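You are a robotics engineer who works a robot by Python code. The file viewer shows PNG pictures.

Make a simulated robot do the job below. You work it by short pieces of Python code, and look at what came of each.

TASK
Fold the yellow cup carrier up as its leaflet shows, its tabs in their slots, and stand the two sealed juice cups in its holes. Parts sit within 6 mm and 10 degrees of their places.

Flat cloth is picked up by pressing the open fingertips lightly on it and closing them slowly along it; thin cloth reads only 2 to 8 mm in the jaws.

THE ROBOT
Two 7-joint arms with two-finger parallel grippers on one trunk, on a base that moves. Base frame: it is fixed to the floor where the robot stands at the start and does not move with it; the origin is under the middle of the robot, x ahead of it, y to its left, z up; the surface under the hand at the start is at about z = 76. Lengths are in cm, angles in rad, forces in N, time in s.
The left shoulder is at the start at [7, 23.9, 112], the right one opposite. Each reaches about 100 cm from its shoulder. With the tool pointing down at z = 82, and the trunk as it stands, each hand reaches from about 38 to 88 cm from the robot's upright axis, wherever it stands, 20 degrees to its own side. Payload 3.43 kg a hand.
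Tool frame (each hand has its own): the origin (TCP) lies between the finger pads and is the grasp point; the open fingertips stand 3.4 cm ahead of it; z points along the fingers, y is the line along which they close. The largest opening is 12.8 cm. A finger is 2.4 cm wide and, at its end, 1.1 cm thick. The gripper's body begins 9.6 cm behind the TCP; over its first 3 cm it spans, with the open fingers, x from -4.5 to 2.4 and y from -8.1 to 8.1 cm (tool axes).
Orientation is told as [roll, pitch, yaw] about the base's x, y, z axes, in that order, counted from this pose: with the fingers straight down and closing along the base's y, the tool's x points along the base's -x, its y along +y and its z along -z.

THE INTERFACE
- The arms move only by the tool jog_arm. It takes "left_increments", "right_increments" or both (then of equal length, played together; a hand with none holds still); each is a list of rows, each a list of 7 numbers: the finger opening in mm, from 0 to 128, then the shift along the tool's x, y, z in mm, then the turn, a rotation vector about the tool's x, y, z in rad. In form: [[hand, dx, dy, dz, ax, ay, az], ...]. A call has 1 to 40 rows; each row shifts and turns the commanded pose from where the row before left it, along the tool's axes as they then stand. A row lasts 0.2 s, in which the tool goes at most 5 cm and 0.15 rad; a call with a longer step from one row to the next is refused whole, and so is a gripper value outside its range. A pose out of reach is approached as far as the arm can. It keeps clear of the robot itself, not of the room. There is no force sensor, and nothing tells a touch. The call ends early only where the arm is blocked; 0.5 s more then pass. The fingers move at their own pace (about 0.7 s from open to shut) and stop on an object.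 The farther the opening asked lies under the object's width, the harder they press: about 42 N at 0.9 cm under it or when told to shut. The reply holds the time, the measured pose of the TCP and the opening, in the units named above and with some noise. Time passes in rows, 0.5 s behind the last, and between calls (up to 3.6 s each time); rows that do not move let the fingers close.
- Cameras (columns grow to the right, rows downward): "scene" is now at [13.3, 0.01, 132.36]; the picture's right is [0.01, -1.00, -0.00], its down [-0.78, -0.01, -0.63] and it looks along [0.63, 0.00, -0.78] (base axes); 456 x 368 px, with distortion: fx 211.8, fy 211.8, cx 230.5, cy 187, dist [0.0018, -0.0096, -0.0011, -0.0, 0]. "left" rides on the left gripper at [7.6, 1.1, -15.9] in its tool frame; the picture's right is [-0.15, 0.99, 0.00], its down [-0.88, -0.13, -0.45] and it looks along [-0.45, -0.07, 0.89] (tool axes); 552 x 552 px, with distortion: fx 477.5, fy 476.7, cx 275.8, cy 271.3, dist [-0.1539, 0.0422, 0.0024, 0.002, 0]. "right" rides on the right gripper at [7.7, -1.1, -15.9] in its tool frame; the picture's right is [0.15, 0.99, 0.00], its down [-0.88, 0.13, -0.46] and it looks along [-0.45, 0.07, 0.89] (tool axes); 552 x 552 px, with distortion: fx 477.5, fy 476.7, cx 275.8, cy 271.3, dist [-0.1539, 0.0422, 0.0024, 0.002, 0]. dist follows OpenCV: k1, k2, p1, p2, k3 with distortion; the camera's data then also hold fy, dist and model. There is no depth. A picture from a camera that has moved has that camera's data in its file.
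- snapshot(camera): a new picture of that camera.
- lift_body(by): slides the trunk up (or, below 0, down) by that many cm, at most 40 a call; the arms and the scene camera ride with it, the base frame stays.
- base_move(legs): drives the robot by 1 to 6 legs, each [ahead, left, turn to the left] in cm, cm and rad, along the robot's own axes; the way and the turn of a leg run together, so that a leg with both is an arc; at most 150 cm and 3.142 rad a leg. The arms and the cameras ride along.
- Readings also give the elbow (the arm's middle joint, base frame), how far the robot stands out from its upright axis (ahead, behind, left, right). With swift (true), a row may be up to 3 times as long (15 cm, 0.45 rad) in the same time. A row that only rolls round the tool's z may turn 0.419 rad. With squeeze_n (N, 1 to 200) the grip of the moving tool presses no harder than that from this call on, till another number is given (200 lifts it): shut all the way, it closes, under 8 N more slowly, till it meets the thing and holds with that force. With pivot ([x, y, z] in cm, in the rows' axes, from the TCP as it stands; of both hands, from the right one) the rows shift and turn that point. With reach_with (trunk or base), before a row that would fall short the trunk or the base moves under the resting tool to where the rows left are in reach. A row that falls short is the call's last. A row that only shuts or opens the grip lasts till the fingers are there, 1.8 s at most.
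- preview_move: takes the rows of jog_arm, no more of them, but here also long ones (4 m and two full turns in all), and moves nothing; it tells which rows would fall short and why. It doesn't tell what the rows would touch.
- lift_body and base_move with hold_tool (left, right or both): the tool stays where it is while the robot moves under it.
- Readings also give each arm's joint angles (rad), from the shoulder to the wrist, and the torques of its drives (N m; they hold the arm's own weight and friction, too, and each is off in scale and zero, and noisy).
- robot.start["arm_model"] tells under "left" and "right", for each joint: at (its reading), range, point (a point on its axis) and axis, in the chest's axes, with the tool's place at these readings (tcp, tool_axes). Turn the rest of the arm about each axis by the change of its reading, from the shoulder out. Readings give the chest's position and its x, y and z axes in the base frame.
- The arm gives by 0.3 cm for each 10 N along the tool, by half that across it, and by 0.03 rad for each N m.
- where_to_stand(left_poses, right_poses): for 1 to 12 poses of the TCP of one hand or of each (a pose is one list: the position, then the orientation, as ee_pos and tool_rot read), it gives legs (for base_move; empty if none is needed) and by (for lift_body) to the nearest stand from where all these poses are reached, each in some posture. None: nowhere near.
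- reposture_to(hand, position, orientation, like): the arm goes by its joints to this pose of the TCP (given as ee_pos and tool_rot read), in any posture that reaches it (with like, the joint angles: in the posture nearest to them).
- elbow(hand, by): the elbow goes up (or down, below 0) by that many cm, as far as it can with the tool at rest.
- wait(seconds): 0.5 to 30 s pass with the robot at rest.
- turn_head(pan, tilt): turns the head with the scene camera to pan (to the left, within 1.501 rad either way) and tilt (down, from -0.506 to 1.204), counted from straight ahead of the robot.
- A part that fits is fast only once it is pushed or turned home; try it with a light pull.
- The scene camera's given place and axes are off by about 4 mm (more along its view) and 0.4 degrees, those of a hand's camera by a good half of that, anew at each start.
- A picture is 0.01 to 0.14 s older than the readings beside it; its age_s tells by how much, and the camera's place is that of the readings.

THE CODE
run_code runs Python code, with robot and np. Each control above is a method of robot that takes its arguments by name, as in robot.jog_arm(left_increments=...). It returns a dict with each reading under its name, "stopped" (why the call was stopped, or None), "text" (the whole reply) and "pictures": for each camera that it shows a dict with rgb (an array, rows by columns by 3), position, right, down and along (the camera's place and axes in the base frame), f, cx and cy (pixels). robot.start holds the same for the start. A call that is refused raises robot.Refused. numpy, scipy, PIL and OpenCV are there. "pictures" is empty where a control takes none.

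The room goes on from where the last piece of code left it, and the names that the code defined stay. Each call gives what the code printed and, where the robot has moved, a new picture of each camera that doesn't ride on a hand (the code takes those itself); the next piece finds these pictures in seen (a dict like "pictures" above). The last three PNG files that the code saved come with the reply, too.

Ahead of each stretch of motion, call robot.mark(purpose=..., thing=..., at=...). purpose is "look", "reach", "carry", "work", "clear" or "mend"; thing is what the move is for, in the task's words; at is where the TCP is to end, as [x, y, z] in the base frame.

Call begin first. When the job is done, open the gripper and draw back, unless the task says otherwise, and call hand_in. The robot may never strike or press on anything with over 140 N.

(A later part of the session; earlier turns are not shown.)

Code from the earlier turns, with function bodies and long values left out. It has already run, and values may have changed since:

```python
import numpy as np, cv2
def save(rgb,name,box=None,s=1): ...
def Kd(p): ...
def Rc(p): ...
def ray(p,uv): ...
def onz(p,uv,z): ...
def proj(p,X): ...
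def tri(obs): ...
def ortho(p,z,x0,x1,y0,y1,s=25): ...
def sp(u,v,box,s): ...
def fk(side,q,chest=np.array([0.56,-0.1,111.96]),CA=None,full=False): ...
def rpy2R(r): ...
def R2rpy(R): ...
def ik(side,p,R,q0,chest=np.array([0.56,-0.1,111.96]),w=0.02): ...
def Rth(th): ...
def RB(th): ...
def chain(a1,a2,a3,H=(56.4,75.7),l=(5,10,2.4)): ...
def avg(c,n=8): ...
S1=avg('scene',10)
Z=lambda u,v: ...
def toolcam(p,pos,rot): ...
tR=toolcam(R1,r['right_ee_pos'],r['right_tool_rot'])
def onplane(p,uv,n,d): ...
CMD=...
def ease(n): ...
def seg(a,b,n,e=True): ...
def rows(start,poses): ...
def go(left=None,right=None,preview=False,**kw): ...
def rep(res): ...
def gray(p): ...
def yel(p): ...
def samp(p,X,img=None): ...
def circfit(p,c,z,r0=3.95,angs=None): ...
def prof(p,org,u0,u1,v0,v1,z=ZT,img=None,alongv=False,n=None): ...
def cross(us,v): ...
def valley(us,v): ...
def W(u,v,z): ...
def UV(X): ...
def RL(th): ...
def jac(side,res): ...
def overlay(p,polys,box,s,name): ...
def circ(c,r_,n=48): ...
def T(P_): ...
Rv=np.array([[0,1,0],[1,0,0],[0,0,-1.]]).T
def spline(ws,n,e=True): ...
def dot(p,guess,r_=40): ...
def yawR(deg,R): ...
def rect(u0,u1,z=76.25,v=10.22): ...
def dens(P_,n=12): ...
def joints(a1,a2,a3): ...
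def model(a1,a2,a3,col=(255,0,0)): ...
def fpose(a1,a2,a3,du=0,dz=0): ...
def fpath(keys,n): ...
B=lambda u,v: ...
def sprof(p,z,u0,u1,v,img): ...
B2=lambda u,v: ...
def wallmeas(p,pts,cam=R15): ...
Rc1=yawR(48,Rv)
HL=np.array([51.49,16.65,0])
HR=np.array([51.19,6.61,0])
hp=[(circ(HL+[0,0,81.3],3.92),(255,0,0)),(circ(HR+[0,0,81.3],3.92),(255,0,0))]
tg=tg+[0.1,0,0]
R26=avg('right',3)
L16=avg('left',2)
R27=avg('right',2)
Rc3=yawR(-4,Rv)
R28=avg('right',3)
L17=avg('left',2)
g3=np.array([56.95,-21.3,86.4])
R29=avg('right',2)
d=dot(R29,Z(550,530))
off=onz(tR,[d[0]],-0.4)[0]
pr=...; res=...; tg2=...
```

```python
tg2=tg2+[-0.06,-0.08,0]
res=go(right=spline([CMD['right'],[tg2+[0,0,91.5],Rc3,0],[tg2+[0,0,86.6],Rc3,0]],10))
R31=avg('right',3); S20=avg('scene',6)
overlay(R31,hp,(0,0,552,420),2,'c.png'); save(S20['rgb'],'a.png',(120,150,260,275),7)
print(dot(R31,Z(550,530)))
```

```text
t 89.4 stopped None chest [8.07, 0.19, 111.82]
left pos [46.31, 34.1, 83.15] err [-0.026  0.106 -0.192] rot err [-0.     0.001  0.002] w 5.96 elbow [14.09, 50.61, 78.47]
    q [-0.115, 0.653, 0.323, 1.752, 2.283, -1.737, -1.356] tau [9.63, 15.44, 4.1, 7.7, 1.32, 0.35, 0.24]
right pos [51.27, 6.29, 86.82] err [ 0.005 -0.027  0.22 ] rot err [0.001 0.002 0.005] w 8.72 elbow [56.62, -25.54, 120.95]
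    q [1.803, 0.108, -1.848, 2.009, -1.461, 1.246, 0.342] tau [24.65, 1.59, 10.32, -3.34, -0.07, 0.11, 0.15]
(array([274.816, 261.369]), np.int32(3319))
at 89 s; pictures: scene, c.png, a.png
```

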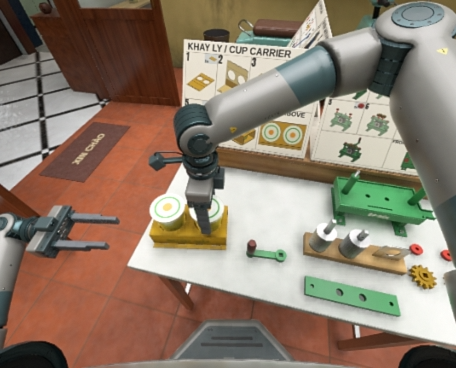

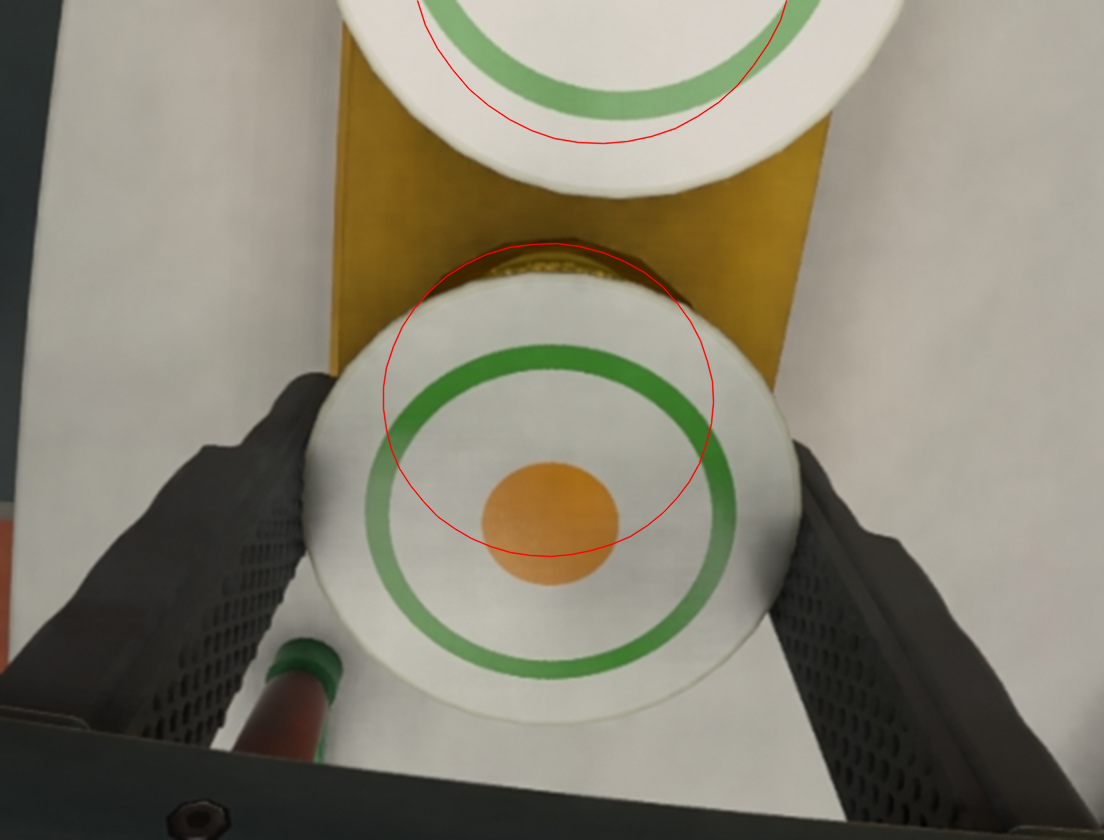

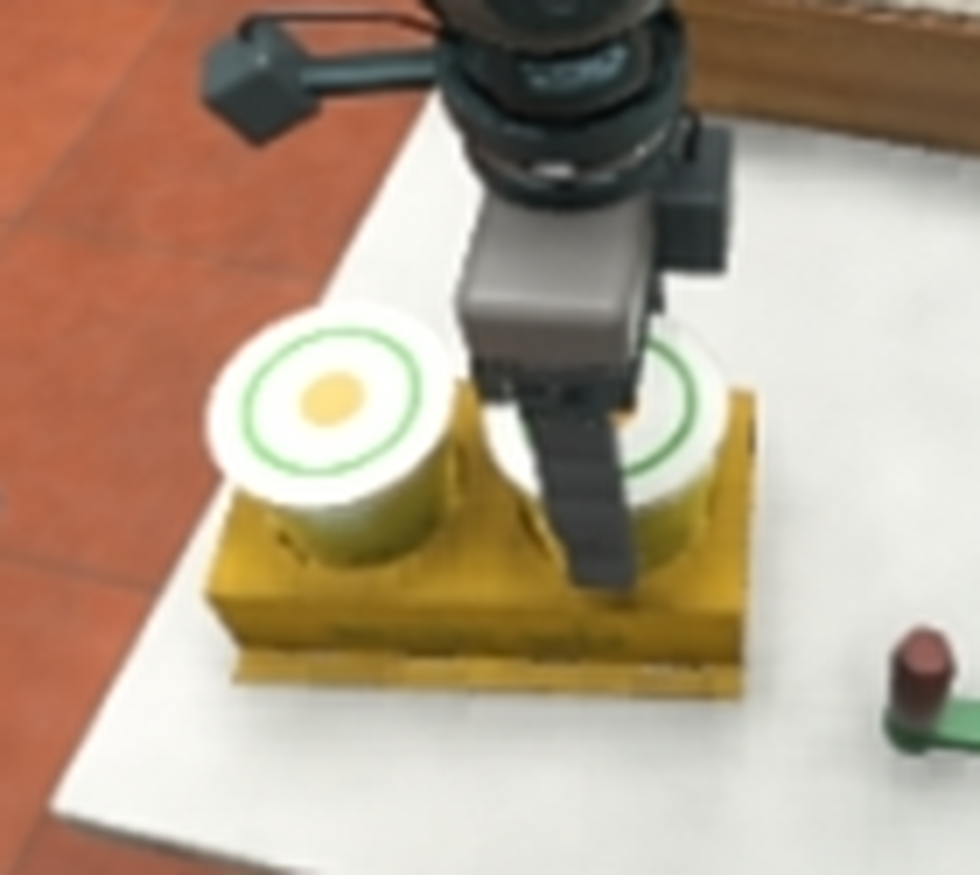

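```python
robot.mark(purpose='clear',thing='second juice cup and carrier',at=[48.0,-10.0,102.0])
res=robot.jog_arm(right_increments=[[108,0,0,0,0,0,0]]); CMD['right'][2]=108; print(res['right_width'])
pr=spline([CMD['right'],[tg2+[0,0,92.5],Rc3,108],[np.array([48.0,-10.0,102.0]),Rc3,128]],13)
pl=seg(CMD['left'],[CMD['left'][0]+[0,3,3],CMD['left'][1],128],13)
print(go(left=pl,right=pr,preview=True)['text'])
res=go(left=pl,right=pr,squeeze_n=200)
S21=avg('scene',10); L19=avg('left',3); R32=avg('right',2)
save(S21['rgb'],'a.png',(120,150,400,310),4); save(L19['rgb'],'b.png',(200,0,552,260),3); save(S21['rgb'],'c.png',(135,180,245,265),9)
def dot2(p,c):
    a=gray(p); uv=proj(p,[c])[0]; u0,v0=int(round(uv[0])),int(round(uv[1])); w=(a[...,0]-a[...,2])[v0-7:v0+8,u0-7:u0+8]; w=np.clip(w-30,0,None)
    V,U=np.mgrid[v0-7:v0+8,u0-7:u0+8]; return np.array([(w*U).sum(),(w*V).sum()])/w.sum()
for h in (HL,HR): print(h,onz(S21,[dot2(S21,h+[0,0,87.2])],87.2))
print('scene bias on cup at (67.3,-10.0):',onz(S1,[dot2(S1,np.array([67.3,-10,86.9]))],86.9),' at (56.7,-20.74):',onz(S1,[dot2(S1,np.array([56.7,-20.74,86.9]))],86.9))
```

```text
10.79
every row is in reach
t 93.9 stopped None chest [8.03, 0.1, 112.09]
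left pos [46.37, 37.14, 86.33] err [ 0.034  0.146 -0.012] rot err [0.002 0.005 0.003] w 12.8 elbow [14.52, 52.87, 80.52]
    q [-0.108, 0.717, 0.367, 1.731, 2.353, -1.759, -1.323] tau [11.32, 16.15, 5.12, 7.11, 1.42, 0.29, 0.3]
right pos [47.95, -9.86, 102.16] err [-0.05  0.14  0.16] rot err [-0.001 -0.001  0.005] w 12.62 elbow [48.98, -43.59, 129.43]
    q [2.042, 0.55, -1.655, 2.293, -1.161, 1.438, 0.19] tau [20.41, -0.9, 7.91, -4.61, 0.04, 0.24, 0.16]
[51.49 16.65  0.  ] [[50.963 16.584 87.2  ]]
[51.19  6.61  0.  ] [[50.775  6.561 87.2  ]]
scene bias on cup at (67.3,-10.0): [[66.691 -9.949 86.9  ]]  at (56.7,-20.74): [[ 55.968 -20.704  86.9  ]]
at 94 s; pictures: scene, a.png, b.png, c.png
```

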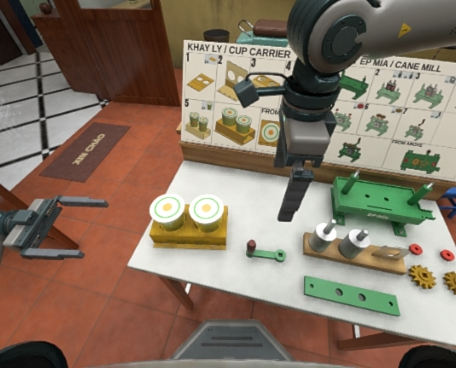

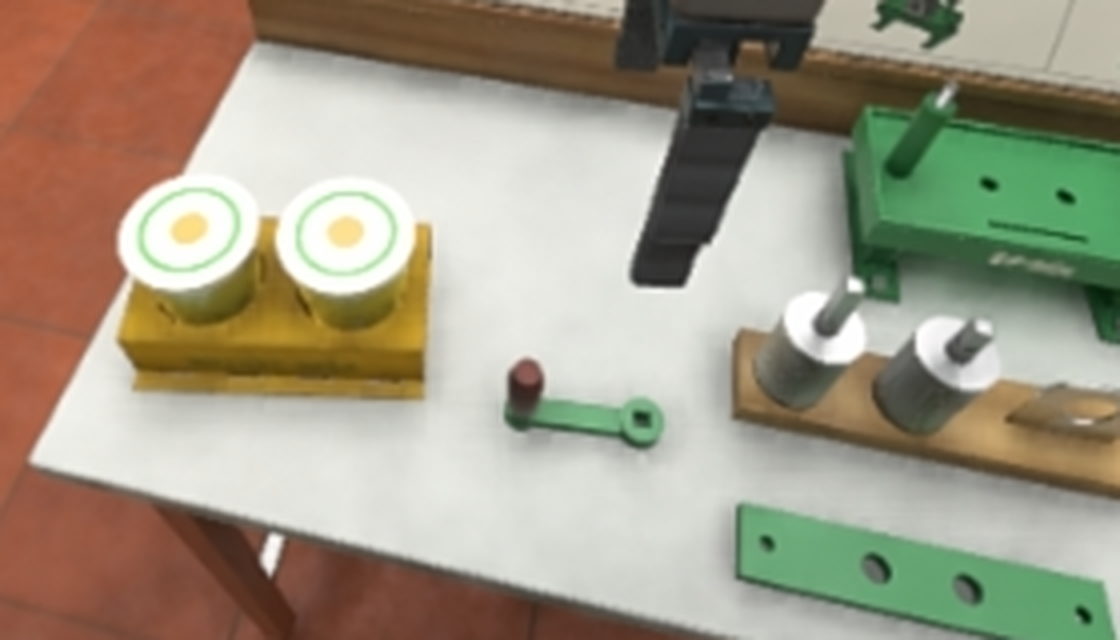

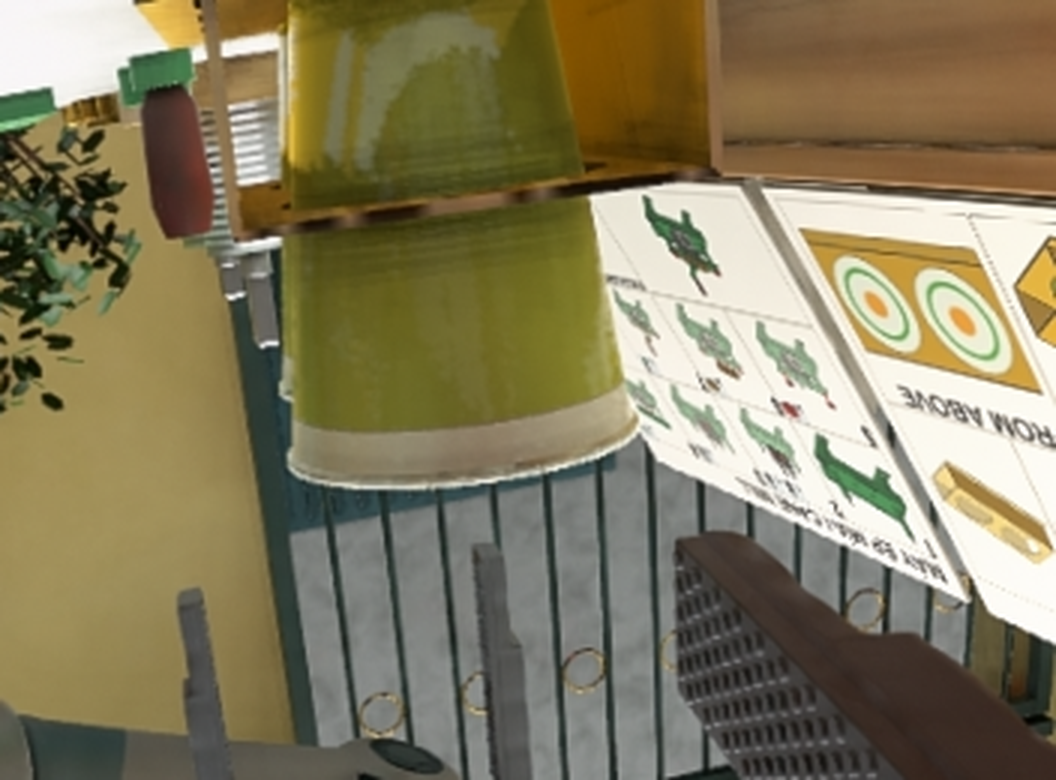

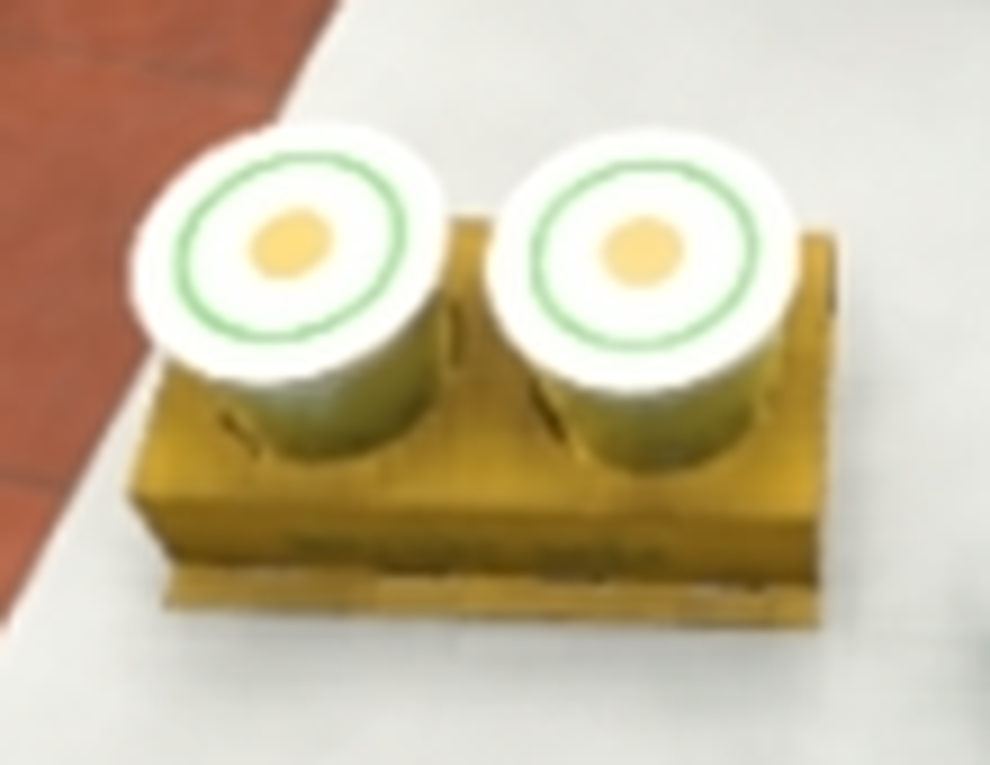

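Request:
hand_in()

```text
Handed in.
```

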